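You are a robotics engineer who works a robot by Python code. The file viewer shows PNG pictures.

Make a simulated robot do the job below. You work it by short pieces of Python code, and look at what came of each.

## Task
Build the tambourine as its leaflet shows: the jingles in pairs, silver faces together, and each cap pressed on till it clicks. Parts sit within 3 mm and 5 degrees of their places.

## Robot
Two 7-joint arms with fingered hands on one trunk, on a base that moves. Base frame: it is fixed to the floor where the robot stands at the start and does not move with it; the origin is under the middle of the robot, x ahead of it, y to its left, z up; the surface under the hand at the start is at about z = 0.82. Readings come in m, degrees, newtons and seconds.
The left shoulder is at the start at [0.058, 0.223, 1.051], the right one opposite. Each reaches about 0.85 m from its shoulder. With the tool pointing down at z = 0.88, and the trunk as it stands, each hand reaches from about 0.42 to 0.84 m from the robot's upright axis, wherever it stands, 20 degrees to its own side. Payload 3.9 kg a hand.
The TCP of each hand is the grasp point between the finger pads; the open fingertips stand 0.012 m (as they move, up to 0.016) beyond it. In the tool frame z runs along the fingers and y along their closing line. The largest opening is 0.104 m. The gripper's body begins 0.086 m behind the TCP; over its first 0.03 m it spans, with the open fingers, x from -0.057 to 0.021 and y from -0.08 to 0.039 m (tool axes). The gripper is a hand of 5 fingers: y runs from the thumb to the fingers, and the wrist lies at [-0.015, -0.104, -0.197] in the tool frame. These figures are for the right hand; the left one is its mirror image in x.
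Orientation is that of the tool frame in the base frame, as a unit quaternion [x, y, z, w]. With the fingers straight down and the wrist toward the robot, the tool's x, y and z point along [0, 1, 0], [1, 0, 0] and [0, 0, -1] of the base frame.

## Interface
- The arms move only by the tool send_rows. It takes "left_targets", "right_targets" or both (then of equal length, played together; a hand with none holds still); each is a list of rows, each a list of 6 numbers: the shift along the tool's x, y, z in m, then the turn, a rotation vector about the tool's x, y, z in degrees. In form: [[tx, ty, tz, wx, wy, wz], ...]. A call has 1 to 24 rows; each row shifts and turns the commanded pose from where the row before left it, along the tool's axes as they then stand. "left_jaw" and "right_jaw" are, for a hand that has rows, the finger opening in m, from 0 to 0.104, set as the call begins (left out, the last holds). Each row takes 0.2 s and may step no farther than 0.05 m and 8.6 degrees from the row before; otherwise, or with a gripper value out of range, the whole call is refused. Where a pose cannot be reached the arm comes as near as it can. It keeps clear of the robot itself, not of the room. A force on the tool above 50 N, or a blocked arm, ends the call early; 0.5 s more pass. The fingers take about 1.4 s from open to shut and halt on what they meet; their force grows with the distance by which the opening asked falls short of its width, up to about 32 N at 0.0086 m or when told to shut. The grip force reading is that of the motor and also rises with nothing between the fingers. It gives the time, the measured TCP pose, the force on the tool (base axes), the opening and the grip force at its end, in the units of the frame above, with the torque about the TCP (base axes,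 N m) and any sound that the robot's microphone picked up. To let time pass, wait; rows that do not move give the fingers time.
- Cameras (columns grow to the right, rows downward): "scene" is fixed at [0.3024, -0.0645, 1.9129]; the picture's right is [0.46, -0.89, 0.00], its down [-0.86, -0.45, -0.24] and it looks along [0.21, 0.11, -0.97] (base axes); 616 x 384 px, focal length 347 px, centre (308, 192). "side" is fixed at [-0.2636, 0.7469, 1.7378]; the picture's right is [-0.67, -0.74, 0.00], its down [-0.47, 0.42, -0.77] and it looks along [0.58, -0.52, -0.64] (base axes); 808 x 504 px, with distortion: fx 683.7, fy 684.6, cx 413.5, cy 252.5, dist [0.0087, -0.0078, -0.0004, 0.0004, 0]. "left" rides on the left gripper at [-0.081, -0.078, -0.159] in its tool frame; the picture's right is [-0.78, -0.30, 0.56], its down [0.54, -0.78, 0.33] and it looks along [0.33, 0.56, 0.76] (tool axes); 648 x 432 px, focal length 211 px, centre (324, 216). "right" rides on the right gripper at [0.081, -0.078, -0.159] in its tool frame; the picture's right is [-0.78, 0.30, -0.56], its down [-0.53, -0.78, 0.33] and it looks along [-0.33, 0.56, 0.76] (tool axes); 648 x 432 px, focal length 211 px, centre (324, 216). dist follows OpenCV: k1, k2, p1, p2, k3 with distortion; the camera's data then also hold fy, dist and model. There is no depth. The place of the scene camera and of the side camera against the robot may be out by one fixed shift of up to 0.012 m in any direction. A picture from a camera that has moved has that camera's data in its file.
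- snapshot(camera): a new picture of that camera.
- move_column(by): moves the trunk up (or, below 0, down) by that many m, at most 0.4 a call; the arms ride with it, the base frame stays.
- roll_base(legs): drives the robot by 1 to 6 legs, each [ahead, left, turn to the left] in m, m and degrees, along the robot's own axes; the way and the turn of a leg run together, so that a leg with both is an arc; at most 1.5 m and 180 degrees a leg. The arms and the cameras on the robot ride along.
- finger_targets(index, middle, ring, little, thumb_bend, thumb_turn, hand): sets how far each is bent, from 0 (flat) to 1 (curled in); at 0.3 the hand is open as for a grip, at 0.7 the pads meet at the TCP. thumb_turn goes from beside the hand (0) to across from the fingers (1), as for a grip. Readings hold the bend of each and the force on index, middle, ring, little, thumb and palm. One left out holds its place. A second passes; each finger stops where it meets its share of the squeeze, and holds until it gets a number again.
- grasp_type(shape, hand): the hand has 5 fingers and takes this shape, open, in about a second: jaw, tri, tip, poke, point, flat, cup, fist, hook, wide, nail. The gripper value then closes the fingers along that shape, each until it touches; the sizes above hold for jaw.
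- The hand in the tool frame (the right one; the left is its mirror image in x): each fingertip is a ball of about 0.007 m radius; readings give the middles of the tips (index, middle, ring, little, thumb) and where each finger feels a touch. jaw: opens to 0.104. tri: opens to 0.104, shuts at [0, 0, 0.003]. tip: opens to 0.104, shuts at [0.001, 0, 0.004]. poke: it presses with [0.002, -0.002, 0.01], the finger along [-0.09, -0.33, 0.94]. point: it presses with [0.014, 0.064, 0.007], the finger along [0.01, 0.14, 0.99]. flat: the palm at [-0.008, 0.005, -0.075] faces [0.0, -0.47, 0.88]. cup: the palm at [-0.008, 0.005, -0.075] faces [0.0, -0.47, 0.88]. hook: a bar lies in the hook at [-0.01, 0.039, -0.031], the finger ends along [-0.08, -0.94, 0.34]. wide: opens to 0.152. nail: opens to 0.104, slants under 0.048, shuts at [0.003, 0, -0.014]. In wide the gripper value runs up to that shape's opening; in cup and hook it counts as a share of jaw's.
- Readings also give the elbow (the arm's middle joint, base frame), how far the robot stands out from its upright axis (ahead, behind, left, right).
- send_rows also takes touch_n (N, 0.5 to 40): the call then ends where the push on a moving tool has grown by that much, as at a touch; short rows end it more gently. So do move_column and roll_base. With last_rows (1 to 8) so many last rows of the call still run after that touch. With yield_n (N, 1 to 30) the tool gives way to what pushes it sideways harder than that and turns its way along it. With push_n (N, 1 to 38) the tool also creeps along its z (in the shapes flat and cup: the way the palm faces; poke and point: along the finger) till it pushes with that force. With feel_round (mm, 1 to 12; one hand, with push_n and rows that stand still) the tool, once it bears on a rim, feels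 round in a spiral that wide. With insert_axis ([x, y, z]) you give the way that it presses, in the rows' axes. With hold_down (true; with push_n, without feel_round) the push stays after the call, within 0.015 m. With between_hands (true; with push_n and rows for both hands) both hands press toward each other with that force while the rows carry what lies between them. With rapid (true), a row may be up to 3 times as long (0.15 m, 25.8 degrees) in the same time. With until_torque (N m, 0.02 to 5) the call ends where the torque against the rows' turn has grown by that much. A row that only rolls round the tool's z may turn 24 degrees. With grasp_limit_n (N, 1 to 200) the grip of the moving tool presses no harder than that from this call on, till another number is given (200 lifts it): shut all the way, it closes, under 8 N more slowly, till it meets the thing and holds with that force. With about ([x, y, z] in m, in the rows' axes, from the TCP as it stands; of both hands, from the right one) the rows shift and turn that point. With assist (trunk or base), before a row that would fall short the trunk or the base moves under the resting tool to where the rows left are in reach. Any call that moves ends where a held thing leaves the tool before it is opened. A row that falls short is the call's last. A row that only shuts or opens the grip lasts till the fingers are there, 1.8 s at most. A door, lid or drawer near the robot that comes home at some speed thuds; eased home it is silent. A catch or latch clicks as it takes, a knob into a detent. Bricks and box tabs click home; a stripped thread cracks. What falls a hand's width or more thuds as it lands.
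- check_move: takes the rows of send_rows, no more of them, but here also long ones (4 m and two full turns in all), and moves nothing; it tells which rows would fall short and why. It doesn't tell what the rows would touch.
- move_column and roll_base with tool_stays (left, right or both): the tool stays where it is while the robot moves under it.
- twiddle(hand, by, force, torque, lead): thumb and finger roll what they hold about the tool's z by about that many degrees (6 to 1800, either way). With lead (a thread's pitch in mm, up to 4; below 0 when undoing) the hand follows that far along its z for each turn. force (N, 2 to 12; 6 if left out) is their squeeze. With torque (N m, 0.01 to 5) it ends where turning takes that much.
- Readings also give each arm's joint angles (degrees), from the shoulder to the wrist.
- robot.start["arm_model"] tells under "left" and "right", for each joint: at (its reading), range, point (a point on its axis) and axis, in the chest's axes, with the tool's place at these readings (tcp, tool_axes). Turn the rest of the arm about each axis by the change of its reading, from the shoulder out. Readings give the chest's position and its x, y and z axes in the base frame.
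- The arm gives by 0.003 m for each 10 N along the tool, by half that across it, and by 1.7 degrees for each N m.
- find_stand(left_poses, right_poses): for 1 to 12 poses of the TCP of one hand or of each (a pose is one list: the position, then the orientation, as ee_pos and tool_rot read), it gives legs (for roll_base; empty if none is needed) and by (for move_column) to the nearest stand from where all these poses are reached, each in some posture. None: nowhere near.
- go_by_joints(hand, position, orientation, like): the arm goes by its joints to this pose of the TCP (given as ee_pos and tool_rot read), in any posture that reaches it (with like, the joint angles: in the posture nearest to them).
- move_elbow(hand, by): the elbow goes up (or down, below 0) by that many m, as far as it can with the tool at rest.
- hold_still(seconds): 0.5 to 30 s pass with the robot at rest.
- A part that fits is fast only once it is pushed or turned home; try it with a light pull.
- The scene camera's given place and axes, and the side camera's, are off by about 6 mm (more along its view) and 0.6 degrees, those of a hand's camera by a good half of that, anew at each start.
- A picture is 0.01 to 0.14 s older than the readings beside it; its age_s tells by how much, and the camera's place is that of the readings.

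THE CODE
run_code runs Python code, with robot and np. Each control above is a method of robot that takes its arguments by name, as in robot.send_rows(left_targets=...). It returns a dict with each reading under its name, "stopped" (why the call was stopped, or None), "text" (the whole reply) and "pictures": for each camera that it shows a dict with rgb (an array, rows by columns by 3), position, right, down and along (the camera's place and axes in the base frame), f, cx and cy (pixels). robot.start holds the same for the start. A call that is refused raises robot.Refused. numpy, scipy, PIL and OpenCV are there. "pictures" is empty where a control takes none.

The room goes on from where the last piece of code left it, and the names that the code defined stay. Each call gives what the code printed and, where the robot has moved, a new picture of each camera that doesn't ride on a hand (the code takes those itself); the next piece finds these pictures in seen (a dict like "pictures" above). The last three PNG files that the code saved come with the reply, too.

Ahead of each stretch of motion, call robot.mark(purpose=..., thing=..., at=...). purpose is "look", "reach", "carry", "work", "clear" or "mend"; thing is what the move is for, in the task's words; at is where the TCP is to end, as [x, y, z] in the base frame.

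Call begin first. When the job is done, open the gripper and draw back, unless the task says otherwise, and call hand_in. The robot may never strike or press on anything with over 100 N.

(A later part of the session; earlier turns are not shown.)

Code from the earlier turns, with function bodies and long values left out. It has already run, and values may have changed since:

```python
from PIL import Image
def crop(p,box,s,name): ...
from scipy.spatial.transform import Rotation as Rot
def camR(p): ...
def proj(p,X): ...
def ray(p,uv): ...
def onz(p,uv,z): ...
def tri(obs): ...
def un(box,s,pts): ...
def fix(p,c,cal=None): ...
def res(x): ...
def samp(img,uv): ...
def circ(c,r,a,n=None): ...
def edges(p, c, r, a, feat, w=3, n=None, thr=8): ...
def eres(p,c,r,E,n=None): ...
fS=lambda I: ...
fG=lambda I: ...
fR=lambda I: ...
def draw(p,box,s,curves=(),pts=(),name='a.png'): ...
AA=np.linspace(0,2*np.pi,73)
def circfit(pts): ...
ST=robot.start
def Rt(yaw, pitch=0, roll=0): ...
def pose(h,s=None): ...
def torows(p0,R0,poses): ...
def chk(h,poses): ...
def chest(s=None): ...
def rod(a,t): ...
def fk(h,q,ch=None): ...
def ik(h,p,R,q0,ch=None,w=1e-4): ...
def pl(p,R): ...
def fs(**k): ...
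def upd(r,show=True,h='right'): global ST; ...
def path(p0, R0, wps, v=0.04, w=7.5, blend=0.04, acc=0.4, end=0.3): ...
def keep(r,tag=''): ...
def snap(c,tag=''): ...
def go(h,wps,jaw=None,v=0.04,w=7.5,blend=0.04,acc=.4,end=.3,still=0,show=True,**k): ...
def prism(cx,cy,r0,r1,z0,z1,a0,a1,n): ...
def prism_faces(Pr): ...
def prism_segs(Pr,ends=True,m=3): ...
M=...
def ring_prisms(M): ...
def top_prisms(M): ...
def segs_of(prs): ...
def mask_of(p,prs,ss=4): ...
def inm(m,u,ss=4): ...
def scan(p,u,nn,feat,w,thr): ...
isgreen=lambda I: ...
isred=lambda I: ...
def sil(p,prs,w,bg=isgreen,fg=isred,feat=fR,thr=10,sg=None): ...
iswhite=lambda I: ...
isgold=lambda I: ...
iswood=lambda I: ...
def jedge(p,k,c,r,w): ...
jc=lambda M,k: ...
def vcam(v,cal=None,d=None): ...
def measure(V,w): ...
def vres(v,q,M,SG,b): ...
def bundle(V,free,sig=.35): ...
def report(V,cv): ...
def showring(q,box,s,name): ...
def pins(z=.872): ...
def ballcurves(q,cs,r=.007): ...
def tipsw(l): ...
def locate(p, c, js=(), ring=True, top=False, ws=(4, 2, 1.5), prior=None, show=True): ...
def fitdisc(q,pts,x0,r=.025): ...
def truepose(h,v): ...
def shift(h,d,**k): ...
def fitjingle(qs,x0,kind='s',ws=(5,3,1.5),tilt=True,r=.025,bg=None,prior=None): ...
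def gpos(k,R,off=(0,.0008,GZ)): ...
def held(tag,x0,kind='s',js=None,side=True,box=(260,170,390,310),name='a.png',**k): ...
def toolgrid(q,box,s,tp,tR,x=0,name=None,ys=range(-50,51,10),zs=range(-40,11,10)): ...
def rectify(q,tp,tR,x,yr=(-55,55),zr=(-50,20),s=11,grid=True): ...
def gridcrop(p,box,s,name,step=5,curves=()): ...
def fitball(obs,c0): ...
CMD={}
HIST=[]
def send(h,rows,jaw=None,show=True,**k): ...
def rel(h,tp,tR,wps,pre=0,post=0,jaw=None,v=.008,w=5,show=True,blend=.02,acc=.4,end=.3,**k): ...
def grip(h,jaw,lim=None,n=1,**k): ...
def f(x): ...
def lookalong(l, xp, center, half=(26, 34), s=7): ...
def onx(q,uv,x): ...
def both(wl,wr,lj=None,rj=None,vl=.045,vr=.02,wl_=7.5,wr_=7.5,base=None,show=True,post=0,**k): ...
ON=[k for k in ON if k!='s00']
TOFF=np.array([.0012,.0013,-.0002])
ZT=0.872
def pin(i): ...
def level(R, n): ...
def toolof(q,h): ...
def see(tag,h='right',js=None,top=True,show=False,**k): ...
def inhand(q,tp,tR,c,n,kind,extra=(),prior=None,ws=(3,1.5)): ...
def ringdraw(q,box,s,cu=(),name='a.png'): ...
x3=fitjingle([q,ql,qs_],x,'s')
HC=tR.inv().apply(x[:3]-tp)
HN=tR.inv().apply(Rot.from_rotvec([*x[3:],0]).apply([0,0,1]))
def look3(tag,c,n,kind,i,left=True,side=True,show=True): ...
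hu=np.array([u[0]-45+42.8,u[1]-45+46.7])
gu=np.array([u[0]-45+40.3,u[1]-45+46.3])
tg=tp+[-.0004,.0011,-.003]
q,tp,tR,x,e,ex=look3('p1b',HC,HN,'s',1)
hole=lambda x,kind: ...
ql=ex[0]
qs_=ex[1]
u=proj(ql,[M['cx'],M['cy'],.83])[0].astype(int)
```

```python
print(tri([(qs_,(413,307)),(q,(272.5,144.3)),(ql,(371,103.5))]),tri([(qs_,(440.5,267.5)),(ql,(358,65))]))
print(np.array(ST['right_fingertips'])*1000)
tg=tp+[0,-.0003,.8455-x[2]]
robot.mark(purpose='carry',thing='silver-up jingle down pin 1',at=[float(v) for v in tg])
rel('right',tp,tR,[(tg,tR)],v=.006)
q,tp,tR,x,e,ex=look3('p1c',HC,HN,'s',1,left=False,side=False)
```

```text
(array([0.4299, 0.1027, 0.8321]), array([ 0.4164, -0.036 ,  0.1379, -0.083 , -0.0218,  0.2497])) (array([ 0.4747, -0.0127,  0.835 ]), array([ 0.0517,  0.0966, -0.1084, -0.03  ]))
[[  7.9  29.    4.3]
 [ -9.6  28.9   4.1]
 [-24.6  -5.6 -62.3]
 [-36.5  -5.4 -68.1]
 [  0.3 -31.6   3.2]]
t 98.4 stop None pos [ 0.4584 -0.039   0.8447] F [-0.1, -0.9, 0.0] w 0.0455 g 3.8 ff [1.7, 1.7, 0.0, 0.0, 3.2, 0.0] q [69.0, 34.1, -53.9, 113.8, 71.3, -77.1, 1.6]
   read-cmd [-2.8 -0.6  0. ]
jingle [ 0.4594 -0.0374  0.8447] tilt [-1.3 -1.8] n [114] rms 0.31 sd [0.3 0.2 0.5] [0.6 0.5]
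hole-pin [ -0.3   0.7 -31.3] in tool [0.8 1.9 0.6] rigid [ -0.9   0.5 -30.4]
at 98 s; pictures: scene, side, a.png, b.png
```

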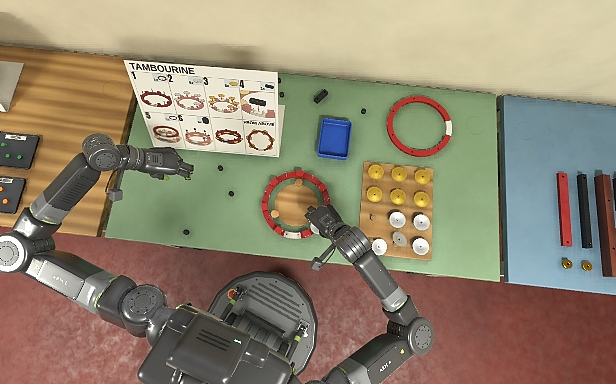

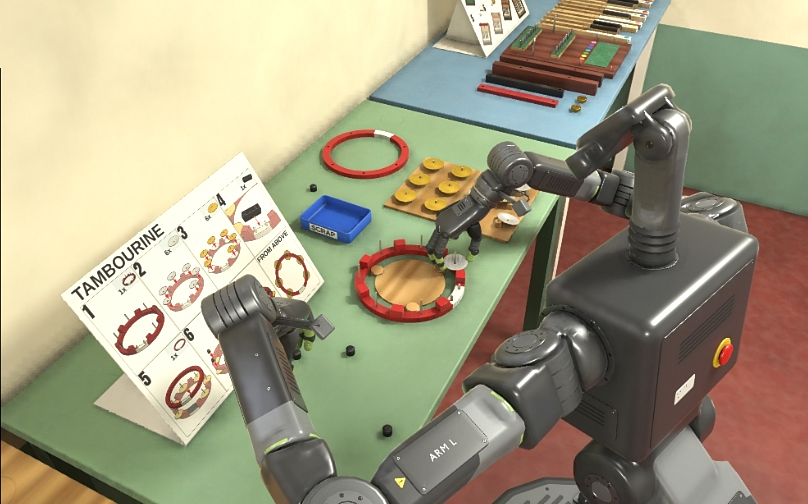

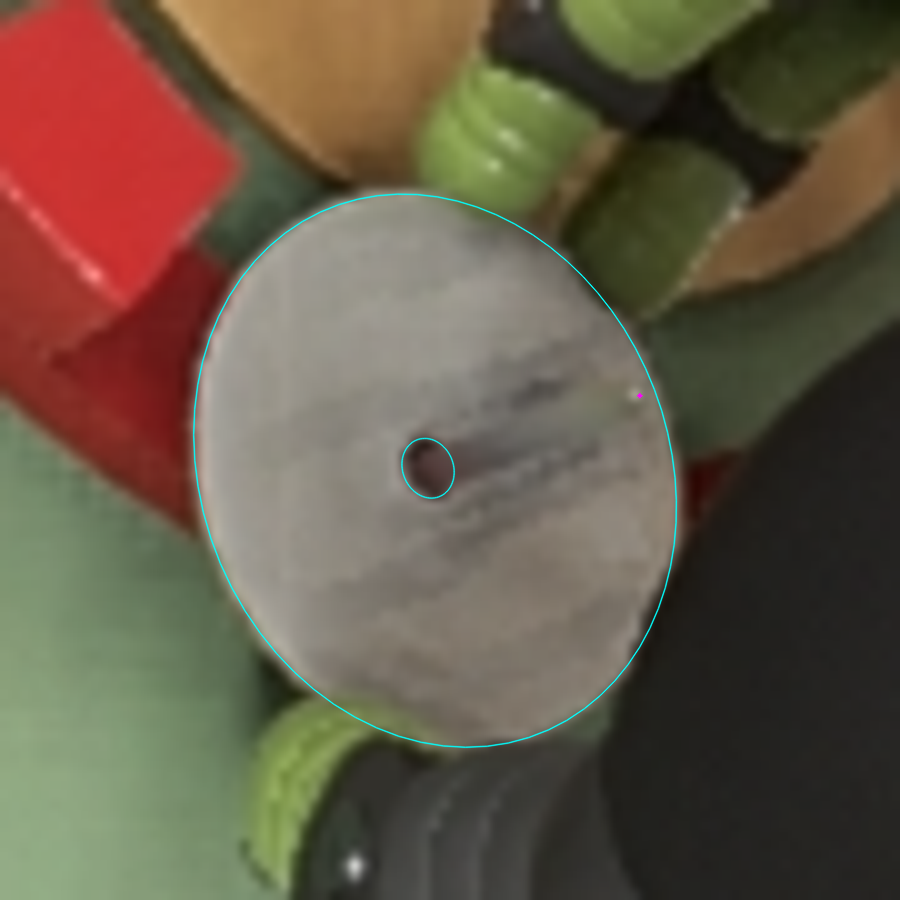

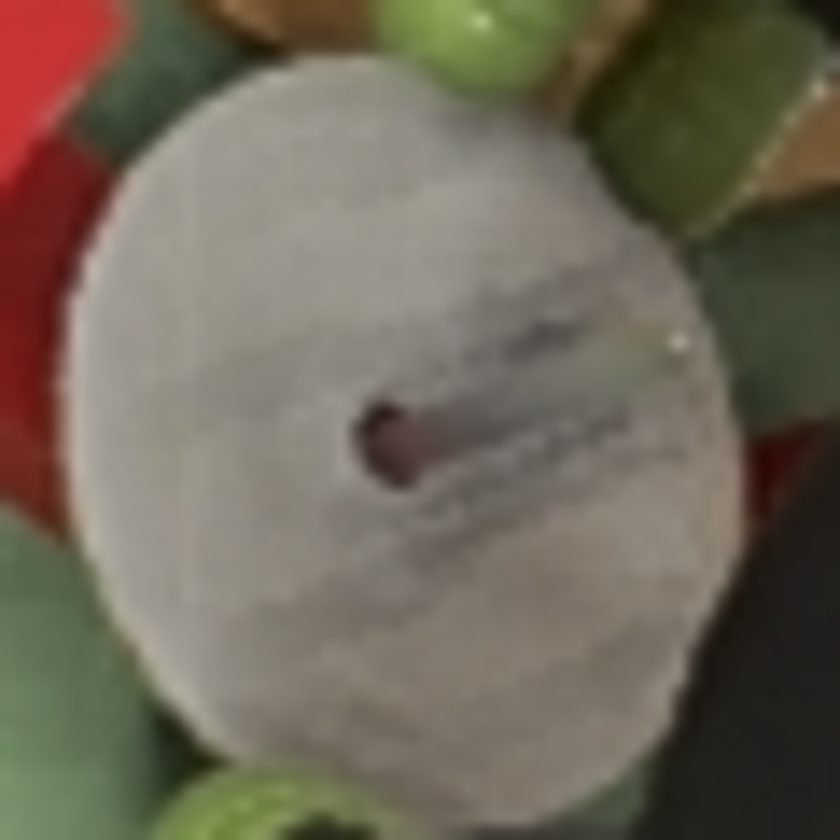

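```python
PLACED={1:['s']}
ZC=.897
def goal(k,yaw,dz=0):
    R=Rt(yaw,1.5); return jc(M,k)-R.apply(TOFF)+[0,0,dz],R
def topick(k,yaw,dz=0,pre=2,hv=.014):
    P,R=goal(k,yaw,dz); p0,R0=CMD['right']
    robot.mark(purpose='clear',thing='jingle on its pin',at=[float(p0[0]),float(p0[1]),ZC])
    robot.mark(purpose='reach',thing=('silver' if k[0]=='s' else 'gold')+'-up jingle on the rack',at=[float(v) for v in P])
    rel('right',p0,R0,[([p0[0],p0[1],ZC+.008],R0),([P[0],P[1],ZC],R),(P+[0,0,hv],R)],pre=pre,jaw=.057,v=.04,w=7.5,blend=.02)
    return P,R
def pegerr(tag,k,P,R,show=True):
    q,tp,tR=see(tag); c=tR.inv().apply(jc(M,k)-tp)
    print('peg in tool',np.round(c*1000,1),'tool-goal',np.round((tp-P)*1000,1),'rot',np.round((R.inv()*tR).as_rotvec(degrees=True),1),'vis-cmd',np.round((tp-CMD['right'][0])*1000,1),'vis-read',np.round((tp-pose('right')[0])*1000,1))
    if show:
        Image.fromarray(q['rgb']).resize((1296,864),Image.BICUBIC).save('b.png')
        draw(q,(260,190,380,310),8,[circ(jc(M,j),.025,AA) for j in ON],name='a.png')
    return q,tp,tR,c
print(TOFF,ON)
P,R=goal('s01',66); print(chk('right',[(P+[0,0,.05],R),(P,R)]))
P,R=topick('s01',66)
q,tp,tR,c=pegerr('s01h','s01',P,R)
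```

```text
[ 0.0012  0.0013 -0.0002] ['g00', 'g01', 'g02', 'g10', 'g11', 'g12', 's01', 's02', 's12']
every row is in reach
right fingertips at the last pose, as now bent (base frame): [[0.595, -0.218, 0.848], [0.61, -0.225, 0.848], [0.61, -0.265, 0.913], [0.621, -0.27, 0.919], [0.578, -0.277, 0.847]]
t 102.3 stop None pos [ 0.5909 -0.2465  0.8655] F [-0.1, -0.3, -0.3] w 0.0562 g 0.0 ff [0.1, 0.0, 0.0, 0.1, 0.1, 0.0] q [73.3, 42.9, -42.0, 77.0, 89.6, -84.0, -41.5]
   read-cmd [1.2 2.  1.2]
peg in tool [ 1.1 -0.3 14.9] tool-goal [ 0.5  1.2 15.1] rot [ 0.1  0.2 -0. ] vis-cmd [0.5 1.2 1.1] vis-read [-0.7 -0.9 -0. ]
at 102 s; pictures: scene, side, b.png, a.png
```

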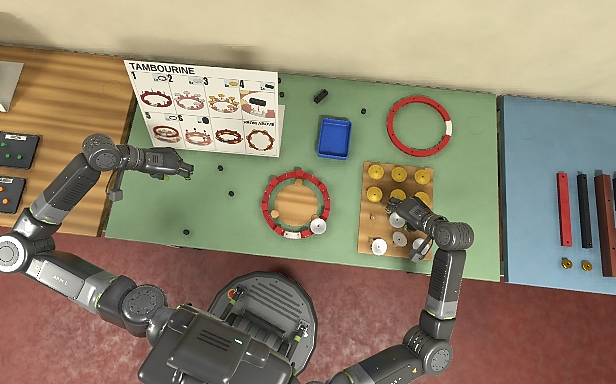

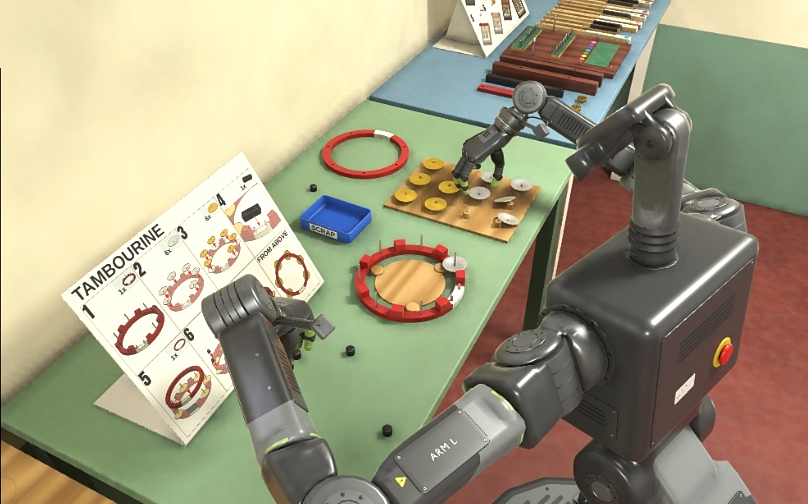

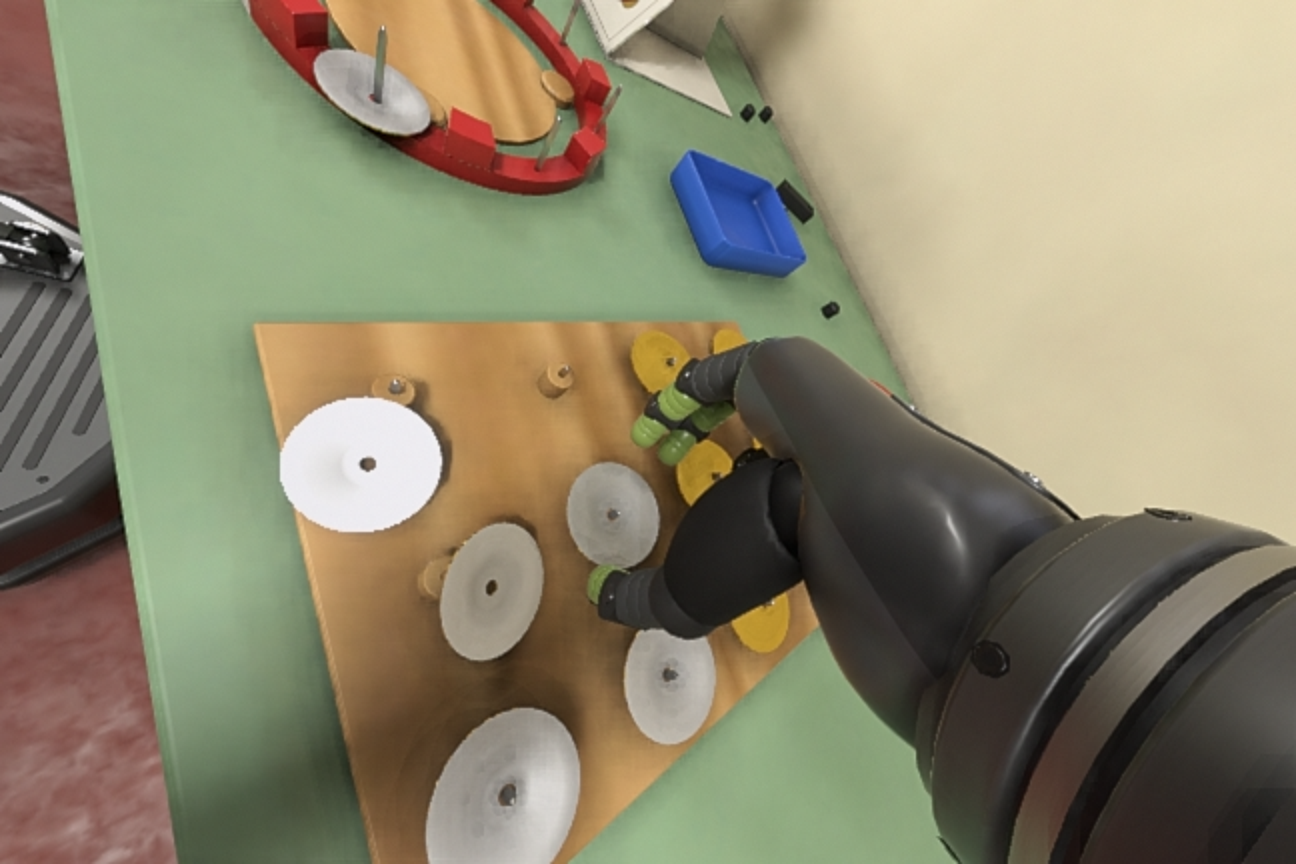

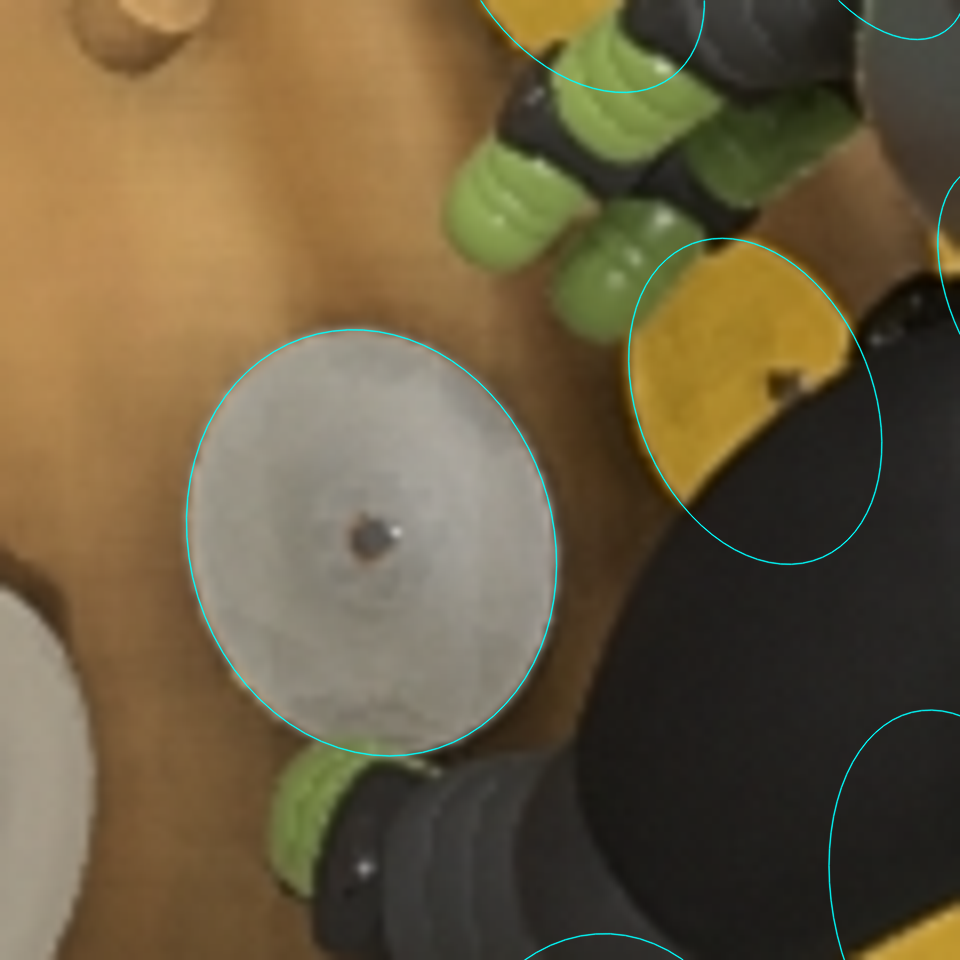

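```python
TOFF=np.array([.0012,.0016,-.0002])
def down(k,yaw,tp,tR,dz=0,g=.75):
    P,R=goal(k,yaw,dz); d=P-tp; d[:2]*=g
    rel('right',tp,tR,[(tp+d,tR)],v=.006); return P,R
P,R=down('s01',66,tp,tR)
q,tp,tR,c=pegerr('s01d','s01',P,R); print(np.array(ST['right_fingertips'])[[0,1,4]]*1000)
```

```text
t 103.6 stop None pos [ 0.5867 -0.2506  0.8471] F [0.0, 0.1, 0.0] w 0.0562 g 0.1 ff [0.0, 0.0, 0.0, 0.0, 0.0, 0.1] q [71.9, 44.3, -43.5, 77.7, 90.4, -81.6, -42.5]
   read-cmd [-2.6 -1.  -2.1]
peg in tool [ 0.1  4.2 -2.6] tool-goal [-2.1 -1.8 -2.4] rot [ 0.2  0.2 -0. ] vis-cmd [-1.8 -1.  -1.3] vis-read [ 0.8 -0.   0.8]
[[  7.5  35.4   3.8]
 [ -9.4  35.9   4.4]
 [  0.2 -37.4   3.1]]
at 104 s; pictures: scene, side, b.png, a.png
```

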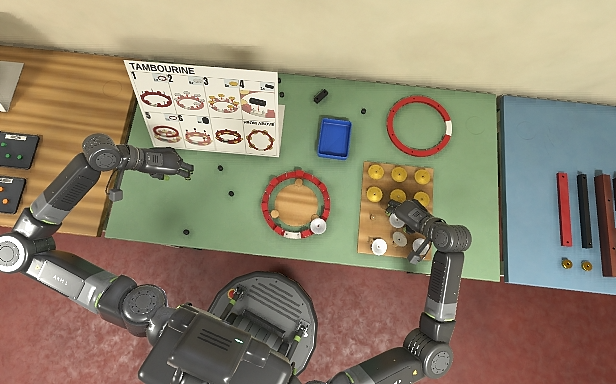

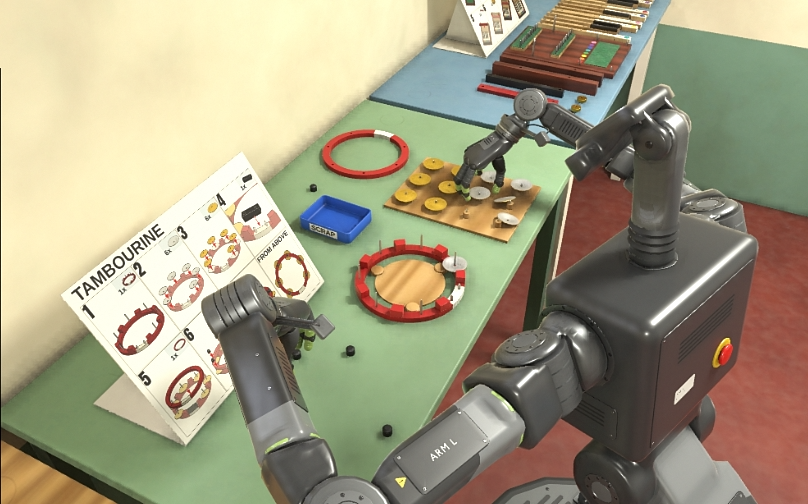

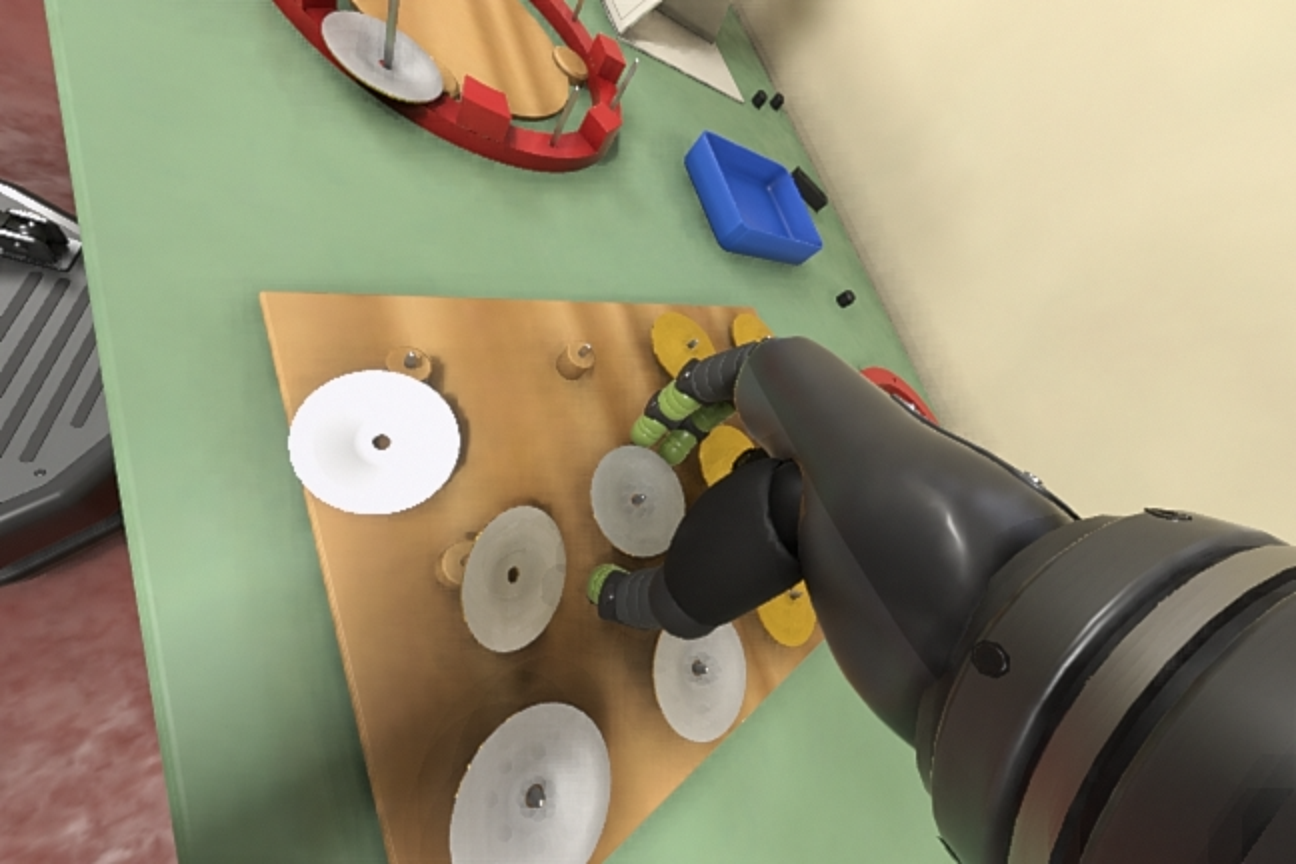

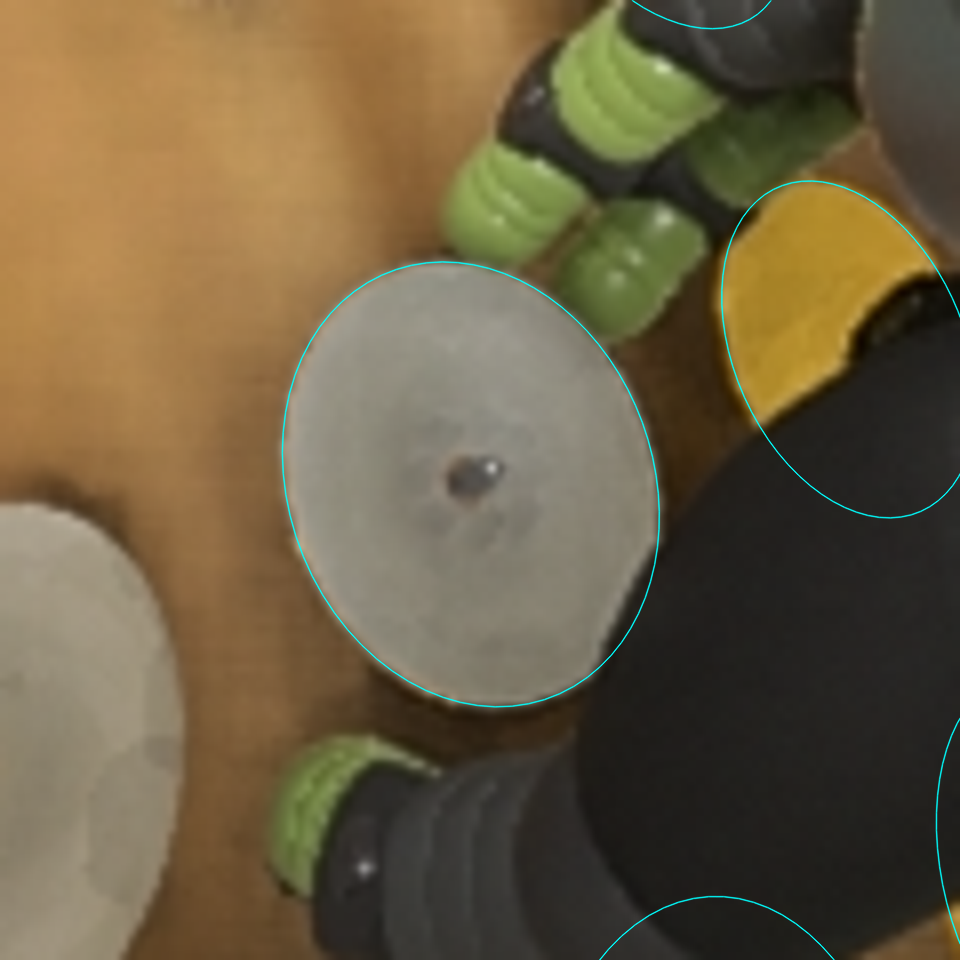

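```python
for h_ in HIST:
    if h_['h']!='right': continue
    e=(h_['read'][0]-h_['cmd'][0])*1000; er=(h_['read'][1]*h_['cmd'][1].inv()).as_rotvec(degrees=True)
    print(len(h_['rows']),np.round((h_['cmd'][0]-h_['c0'][0])*1000,1),'e',np.round(e,1),np.round(er,2),'dq',np.round(h_['q']-h_['q0'],1),h_['stop'])
```

```text
7 [-2.  -1.5 -3.2] e [ 1.2 -1.  -1.4] [-0.12  0.5   0.03] dq [-0.3  0.2 -0.1 -0.1  0.1 -0.2 -0.2] None
3 [0. 0. 0.] e [ 1.3 -0.8 -1.2] [-0.12  0.5   0.03] dq [0. 0. 0. 0. 0. 0. 0.] None
3 [0. 0. 0.] e [ 1.2 -1.  -1.3] [-0.12  0.5   0.03] dq [0. 0. 0. 0. 0. 0. 0.] None
11 [-29.1  44.8  32.3] e [1.1 0.  1.5] [-0.05  0.32  0.14] dq [  2.4   2.7  -3.5  25.7 -28.6  -1.   64.6] None
9 [ -0.8  -1.5 -24.9] e [ 0.9 -0.6  0.8] [-0.09  0.21  0.1 ] dq [-3.6  0.8 -0.8  0.6 -2.8  3.2  0.5] None
11 [ 0.8  0.8 -0.7] e [0. 0. 0.] [0. 0. 0.] dq [-0.3  0.1  0.   0.1 -0.2  0.1  0.1] stopped in row 4 (right hand): the force on the tool changed by as much as was asked; the commanded pose now lies on the row's line, as far along as the tool got
12 [  3.2 -12.   -8.3] e [0. 0. 0.] [0. 0. 0.] dq [-1.6  1.6  0.4 -1.2  0.6  2.4 -2.1] None
8 [-3.2 11.7 38.8] e [-1.1 -0.8 -1.1] [0.05 0.02 0.41] dq [  7.3  -6.9  -1.2   4.8  -9.9 -19.7  25.9] None
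2 [0. 0. 0.] e [-0.9 -1.  -1.3] [0.05 0.02 0.41] dq [0.  0.  0.  0.  0.  0.1 0. ] None
12 [ 76.   58.1 -25.4] e [-2.1  0.5 -0.8] [-0.02  0.27  0.42] dq [  5.  -14.8  -1.1 -36.4  32.2  12.7 -81.3] None
6 [  1.1  -1.5 -16.5] e [-1.3 -0.4  0.9] [0.07 0.15 0.31] dq [-1.3  0.8 -1.2 -0.2 -0.1  2.7 -1.4] None
2 [0. 0. 0.] e [-1.4 -0.5  0.9] [-0.04  0.17  0.31] dq [0.  0.  0.  0.  0.  0.  0.1] None
7 [-0.1 -0.6 -4.1] e [-1.1  0.4 -0.3] [0.18 0.19 0.33] dq [-0.6 -0.1 -0.1 -0.2 -0.2  0.4 -0.4] None
4 [-0.  0.  7.] e [-0.6  0.4 -0.5] [0.18 0.19 0.33] dq [ 0.8  0.1  0.3  0.1  0.4 -0.8  0.4] None
7 [-0.5 -2.1 -6.9] e [-1.5 -0.3 -0.3] [-0.17  0.02  0.36] dq [-1.5  0.7  0.5  0.3  0.1  1.5 -1.1] None
6 [ -2.1   0.2 -11.6] e [ 0.1 -1.2 -0.7] [-0.37  0.25  0.31] dq [-1.7  0.4  0.1  0.3 -0.1  1.2 -0.6] None
3 [0. 0. 0.] e [ 0.4 -1.1 -0.8] [-0.37  0.25  0.31] dq [0. 0. 0. 0. 0. 0. 0.] None
6 [-0.  1. 12.] e [-2.4 -0.9  0.2] [-0.37  0.25  0.31] dq [ 1.5 -0.3  0.3  0.2  0.4 -1.3  1.1] None
12 [-100.9  138.8   20.6] e [-1.  -0.2  1.2] [0.22 0.27 0.37] dq [  2.   -8.4  -7.1  23.6 -11.1  -0.6  31.8] None
4 [-0.8 -0.2 -5.1] e [-0.9 -1.6  0.7] [0.22 0.27 0.26] dq [-0.6  0.4 -0.1  0.3 -0.3  0.4 -0.2] None
4 [-0.4  1.1 -3. ] e [-0.6 -0.5  0.1] [0.22 0.27 0.26] dq [-0.4 -0.2 -0.3  0.1 -0.6  0.3  0. ] None
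8 [  0.2  -0.4 -31.3] e [-2.8 -0.6  0. ] [0.22 0.27 0.26] dq [-3.7  0.8 -1.5  0.3 -3.   3.  -1.4] None
13 [ 128.5 -210.1   19.7] e [1.2 2.  1.2] [-0.03  0.32  0.1 ] dq [  4.3   8.8  11.9 -36.8  18.3  -6.9 -43.1] None
5 [ -0.4  -1.1 -15.1] e [-2.6 -1.  -2.1] [-0.05  0.21 -0.01] dq [-1.4  1.4 -1.5  0.7  0.8  2.4 -1. ] None
at 104 s; pictures: none, as the robot has not moved
```

```python
TOFF=np.array([.0012,.0013,-.0002]); MU=np.array([-.0003,-.0003,0])
def trim(P,tp,h='right',v=.004,R=None,**k):
    p0,R0=CMD[h]; d=np.linalg.norm(P-tp); rho=np.exp(-d/.011); tg=P-MU-rho*(tp-p0-MU)
    print('   step',np.round((tg-p0)*1000,1)); return rel(h,p0,R0,[(tg,R0 if R is None else R)],v=v,acc=.6,end=.45,**k)
P,R=goal('s01',66); trim(P,tp)
q,tp,tR,c=pegerr('s01e','s01',P,R)
```

```text
step [1.7 1.9 2.1]
t 104.2 stop None pos [ 0.5899 -0.2486  0.8505] F [0.0, -0.6, 0.3] w 0.0562 g 0.1 ff [0.0, 0.1, 0.0, 0.1, 0.1, 0.1] q [72.4, 43.8, -43.5, 77.2, 90.3, -81.9, -42.5]
   read-cmd [-1.1 -0.9 -0.8]
peg in tool [ 1.5  2.1 -0.2] tool-goal [-0.1 -0.9 -0. ] rot [ 0.2  0.1 -0. ] vis-cmd [-1.4 -1.7 -0.9] vis-read [-0.3 -0.8 -0.2]
at 104 s; pictures: scene, side, b.png, a.png
```

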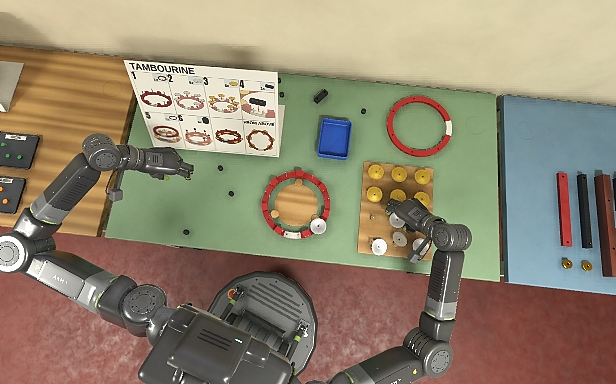

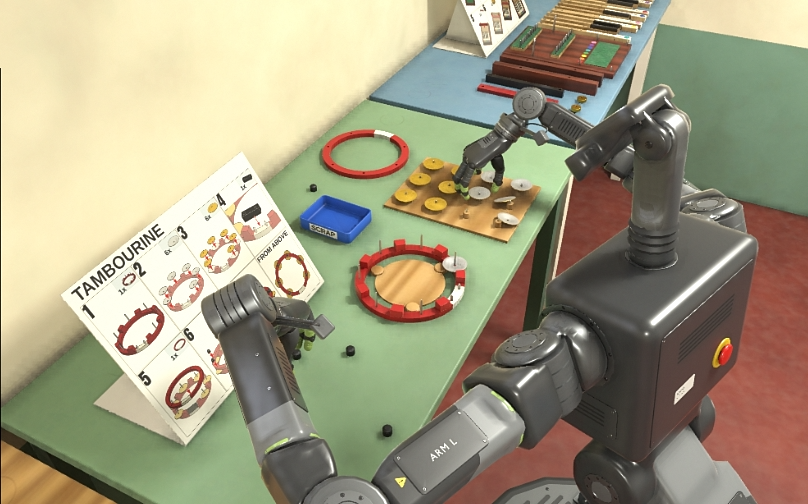

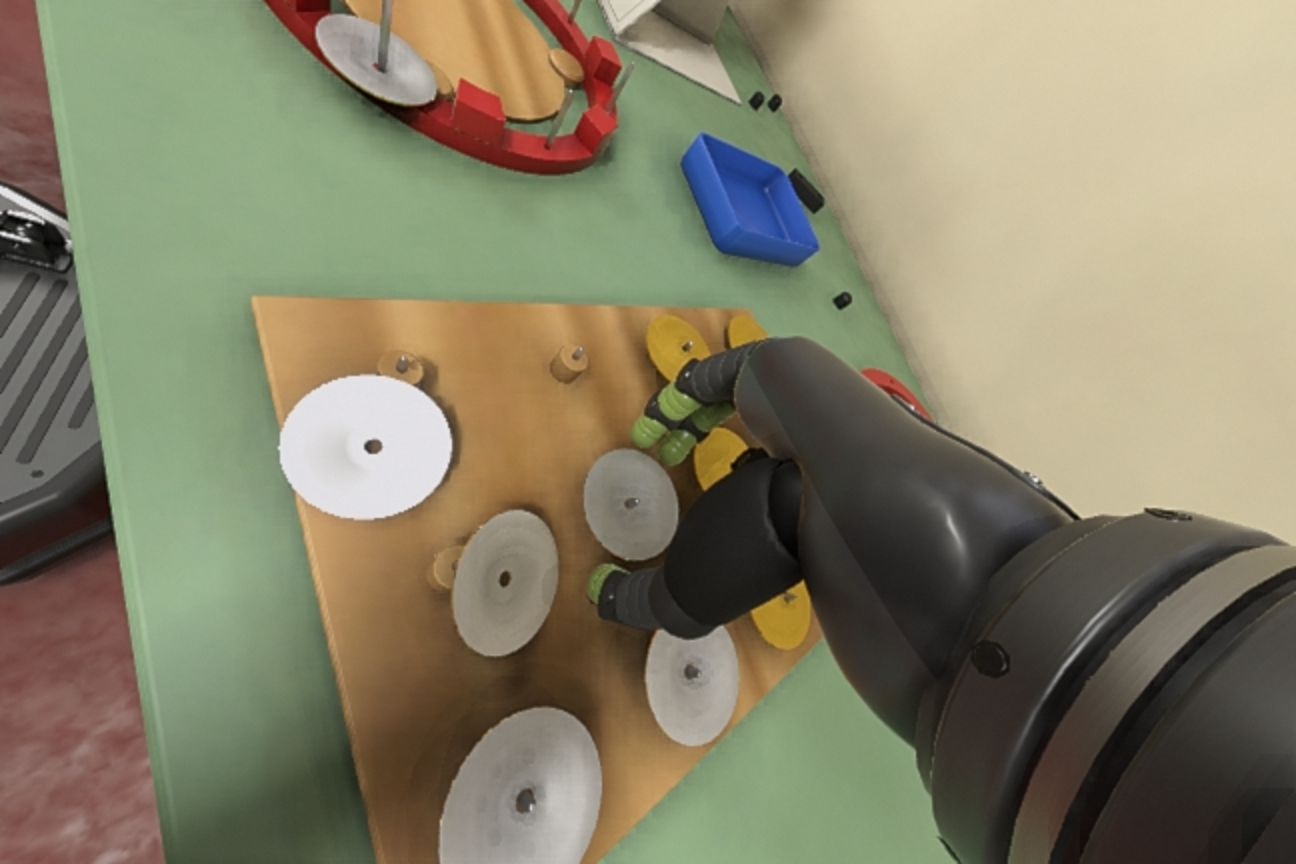

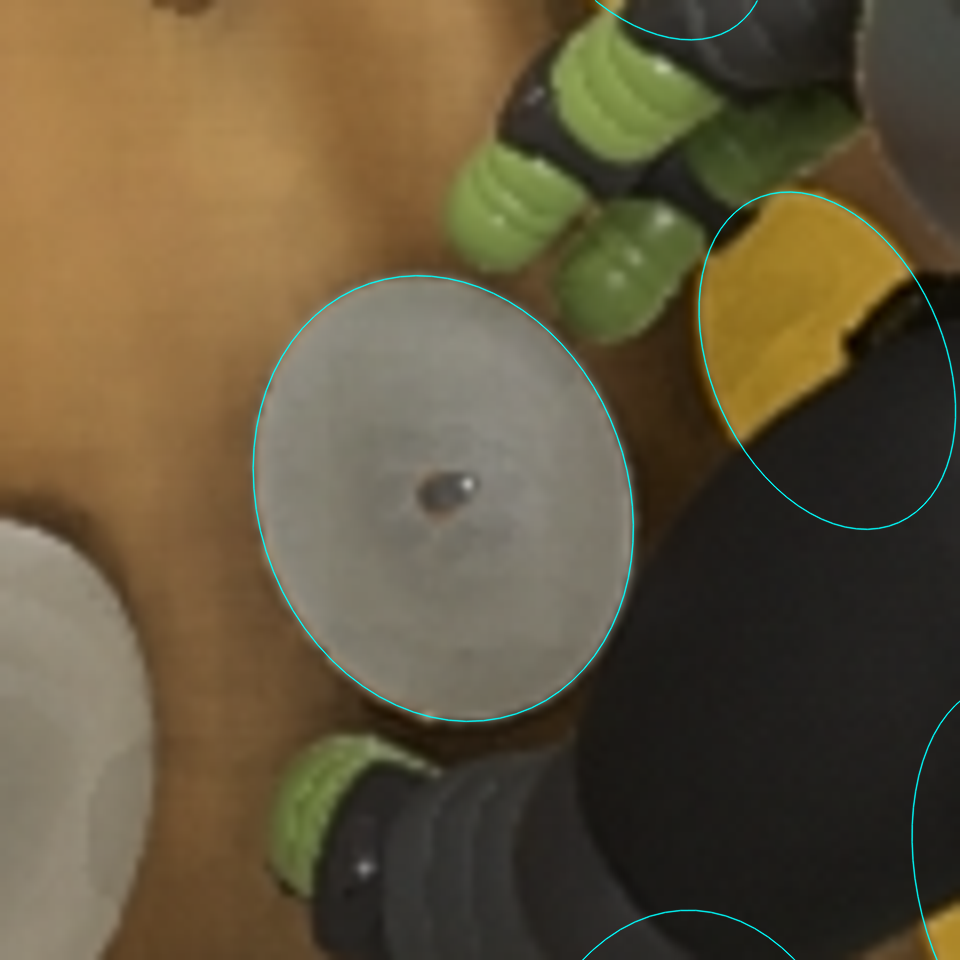

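```python
def take(k,kind):
    global ON
    r=grip('right',.042,4,n=3); x0=np.r_[jc(M,k),0,0]; js=[j for j in ON if j!=k]
    q,tp,tR=see(k+'g',js=js); x=fitjingle([q],x0,kind,ws=(4,2,1.5)); c=tR.inv().apply(x[:3]-tp); n=tR.inv().apply(Rot.from_rotvec([*x[3:],0]).apply([0,0,1]))
    print('in tool',np.round(c*1000,1),np.round(n,3),'moved',np.round((x[:3]-x0[:3])*1000,1))
    draw(q,(260,190,380,310),8,[circ(x[:3],.025,AA,x[3:])],name='a.png'); return q,tp,tR,x,c,n
q,tp,tR,x,HC,HN=take('s01','s')
```

```text
t 105.8 stop None pos [ 0.59   -0.2485  0.8507] F [-0.9, -0.4, 0.3] w 0.0438 g 4.3 ff [2.5, 1.6, 0.0, 0.0, 3.9, 0.1] q [72.4, 43.8, -43.5, 77.2, 90.3, -81.9, -42.5]
   read-cmd [-1.  -0.8 -0.6]
   tips [0.0091, 0.0298, 0.004] [-0.0086, 0.0293, 0.0038] [0.0005, -0.0296, 0.0025] [('right_touch', [[0.0087, 0.0247, 0.0045], [-0.0077, 0.0231, 0.0042], None, None, [0.0011, -0.0245, 0.0028]])]
jingle [ 0.5898 -0.2463  0.8486] tilt [-1.4 -1.1] n [114] rms 0.27 sd [0.3 0.2 0.5] [0.5 0.5]
in tool [1.1 2.6 1.9] [ 0.03   0.039 -0.999] moved [ 0.7  0.5 -2. ]
at 106 s; pictures: scene, side, a.png
```

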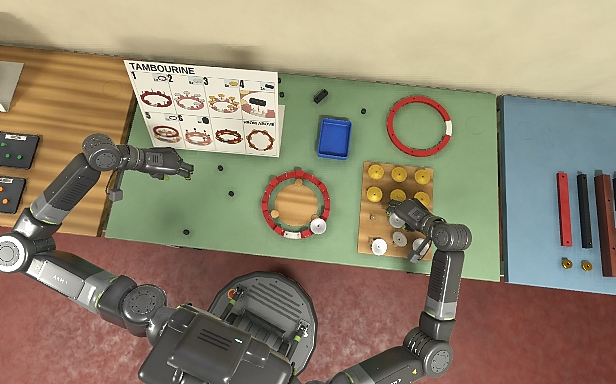

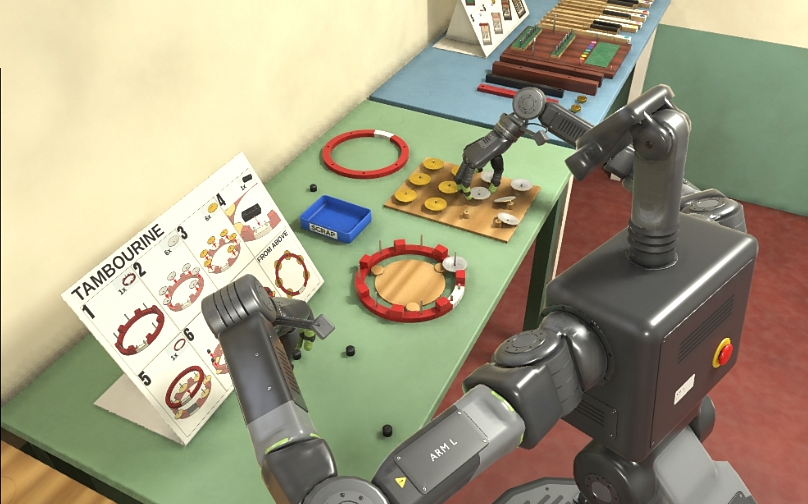

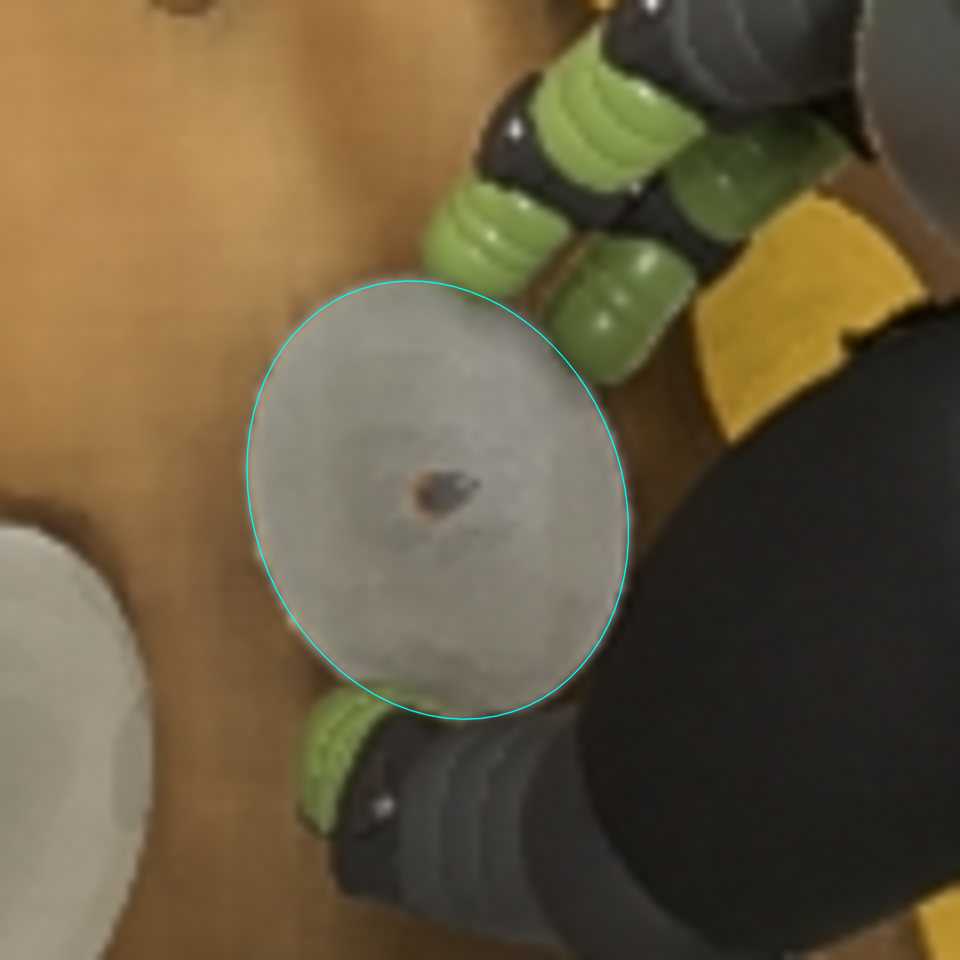

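```python
YAW={1:66,2:-28,3:0,4:42,5:75,6:-10}
def topin(k,i,kind,c,yaw=None,pitch=1.5,hz=.005,v=.035,via=()):
    global ON
    ON=[j for j in ON if j!=k]
    p0,R0=CMD['right']; R=Rt(YAW[i] if yaw is None else yaw,pitch)
    hov=pin(i)+[0,0,hz+(.004 if kind=='s' else -.004)]-R.apply(c)-MU
    robot.mark(purpose='carry',thing=('silver' if kind=='s' else 'gold')+'-up jingle onto pin %d'%i,at=[float(hov[0]),float(hov[1]),.846 if kind=='s' else .85])
    ps=[(p0+[0,0,z],R0) for z in (.002,.005,.009,.015)]
    ps+=path(ps[-1][0],R0,[([p0[0],p0[1],ZC],R0)]+list(via)+[([hov[0],hov[1],ZC+.003],R),(hov,R)],v,7.5,.02,.3,.2)
    print('rows',len(ps)); rows=torows(p0,R0,ps)
    for j in range(0,len(rows),24): r=send('right',rows[j:j+24])
    return r
HC=np.array([.0012,.002,0]); 
topin('s01',5,'s',HC)
q,tp,tR,x,e,ex=look3('p5a',HC,np.array([0,.02,-1]),'s',5)
Image.fromarray(q['rgb']).resize((1296,864),Image.BICUBIC).save('c.png')
```

```text
rows 21
t 106.9 stop stopped in row 4 (right hand): the held thing left the tool; the commanded pose is now the measured one pos [ 0.5897 -0.2462  0.8548] F [-1.1, -0.6, 0.0] w 0.0401 g 0.0 ff [0.1, 0.0, 0.0, 0.1, 0.0, 0.0] q [72.8, 43.7, -43.4, 77.4, 90.3, -82.4, -42.0]
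   read-cmd [0. 0. 0.]
jingle [ 0.5901 -0.2448  0.8519] tilt [-15.2   6.8] n [113, 49, 91] rms 0.21 sd [0.1 0.1 0.2] [0.3 0.2]
hole-pin [ 114.7 -402.1  -24. ] in tool [0.7 3.4 3.3] rigid [ 113.6 -403.2  -20.7]
at 107 s; pictures: scene, side, a.png, b.png, c.png
```

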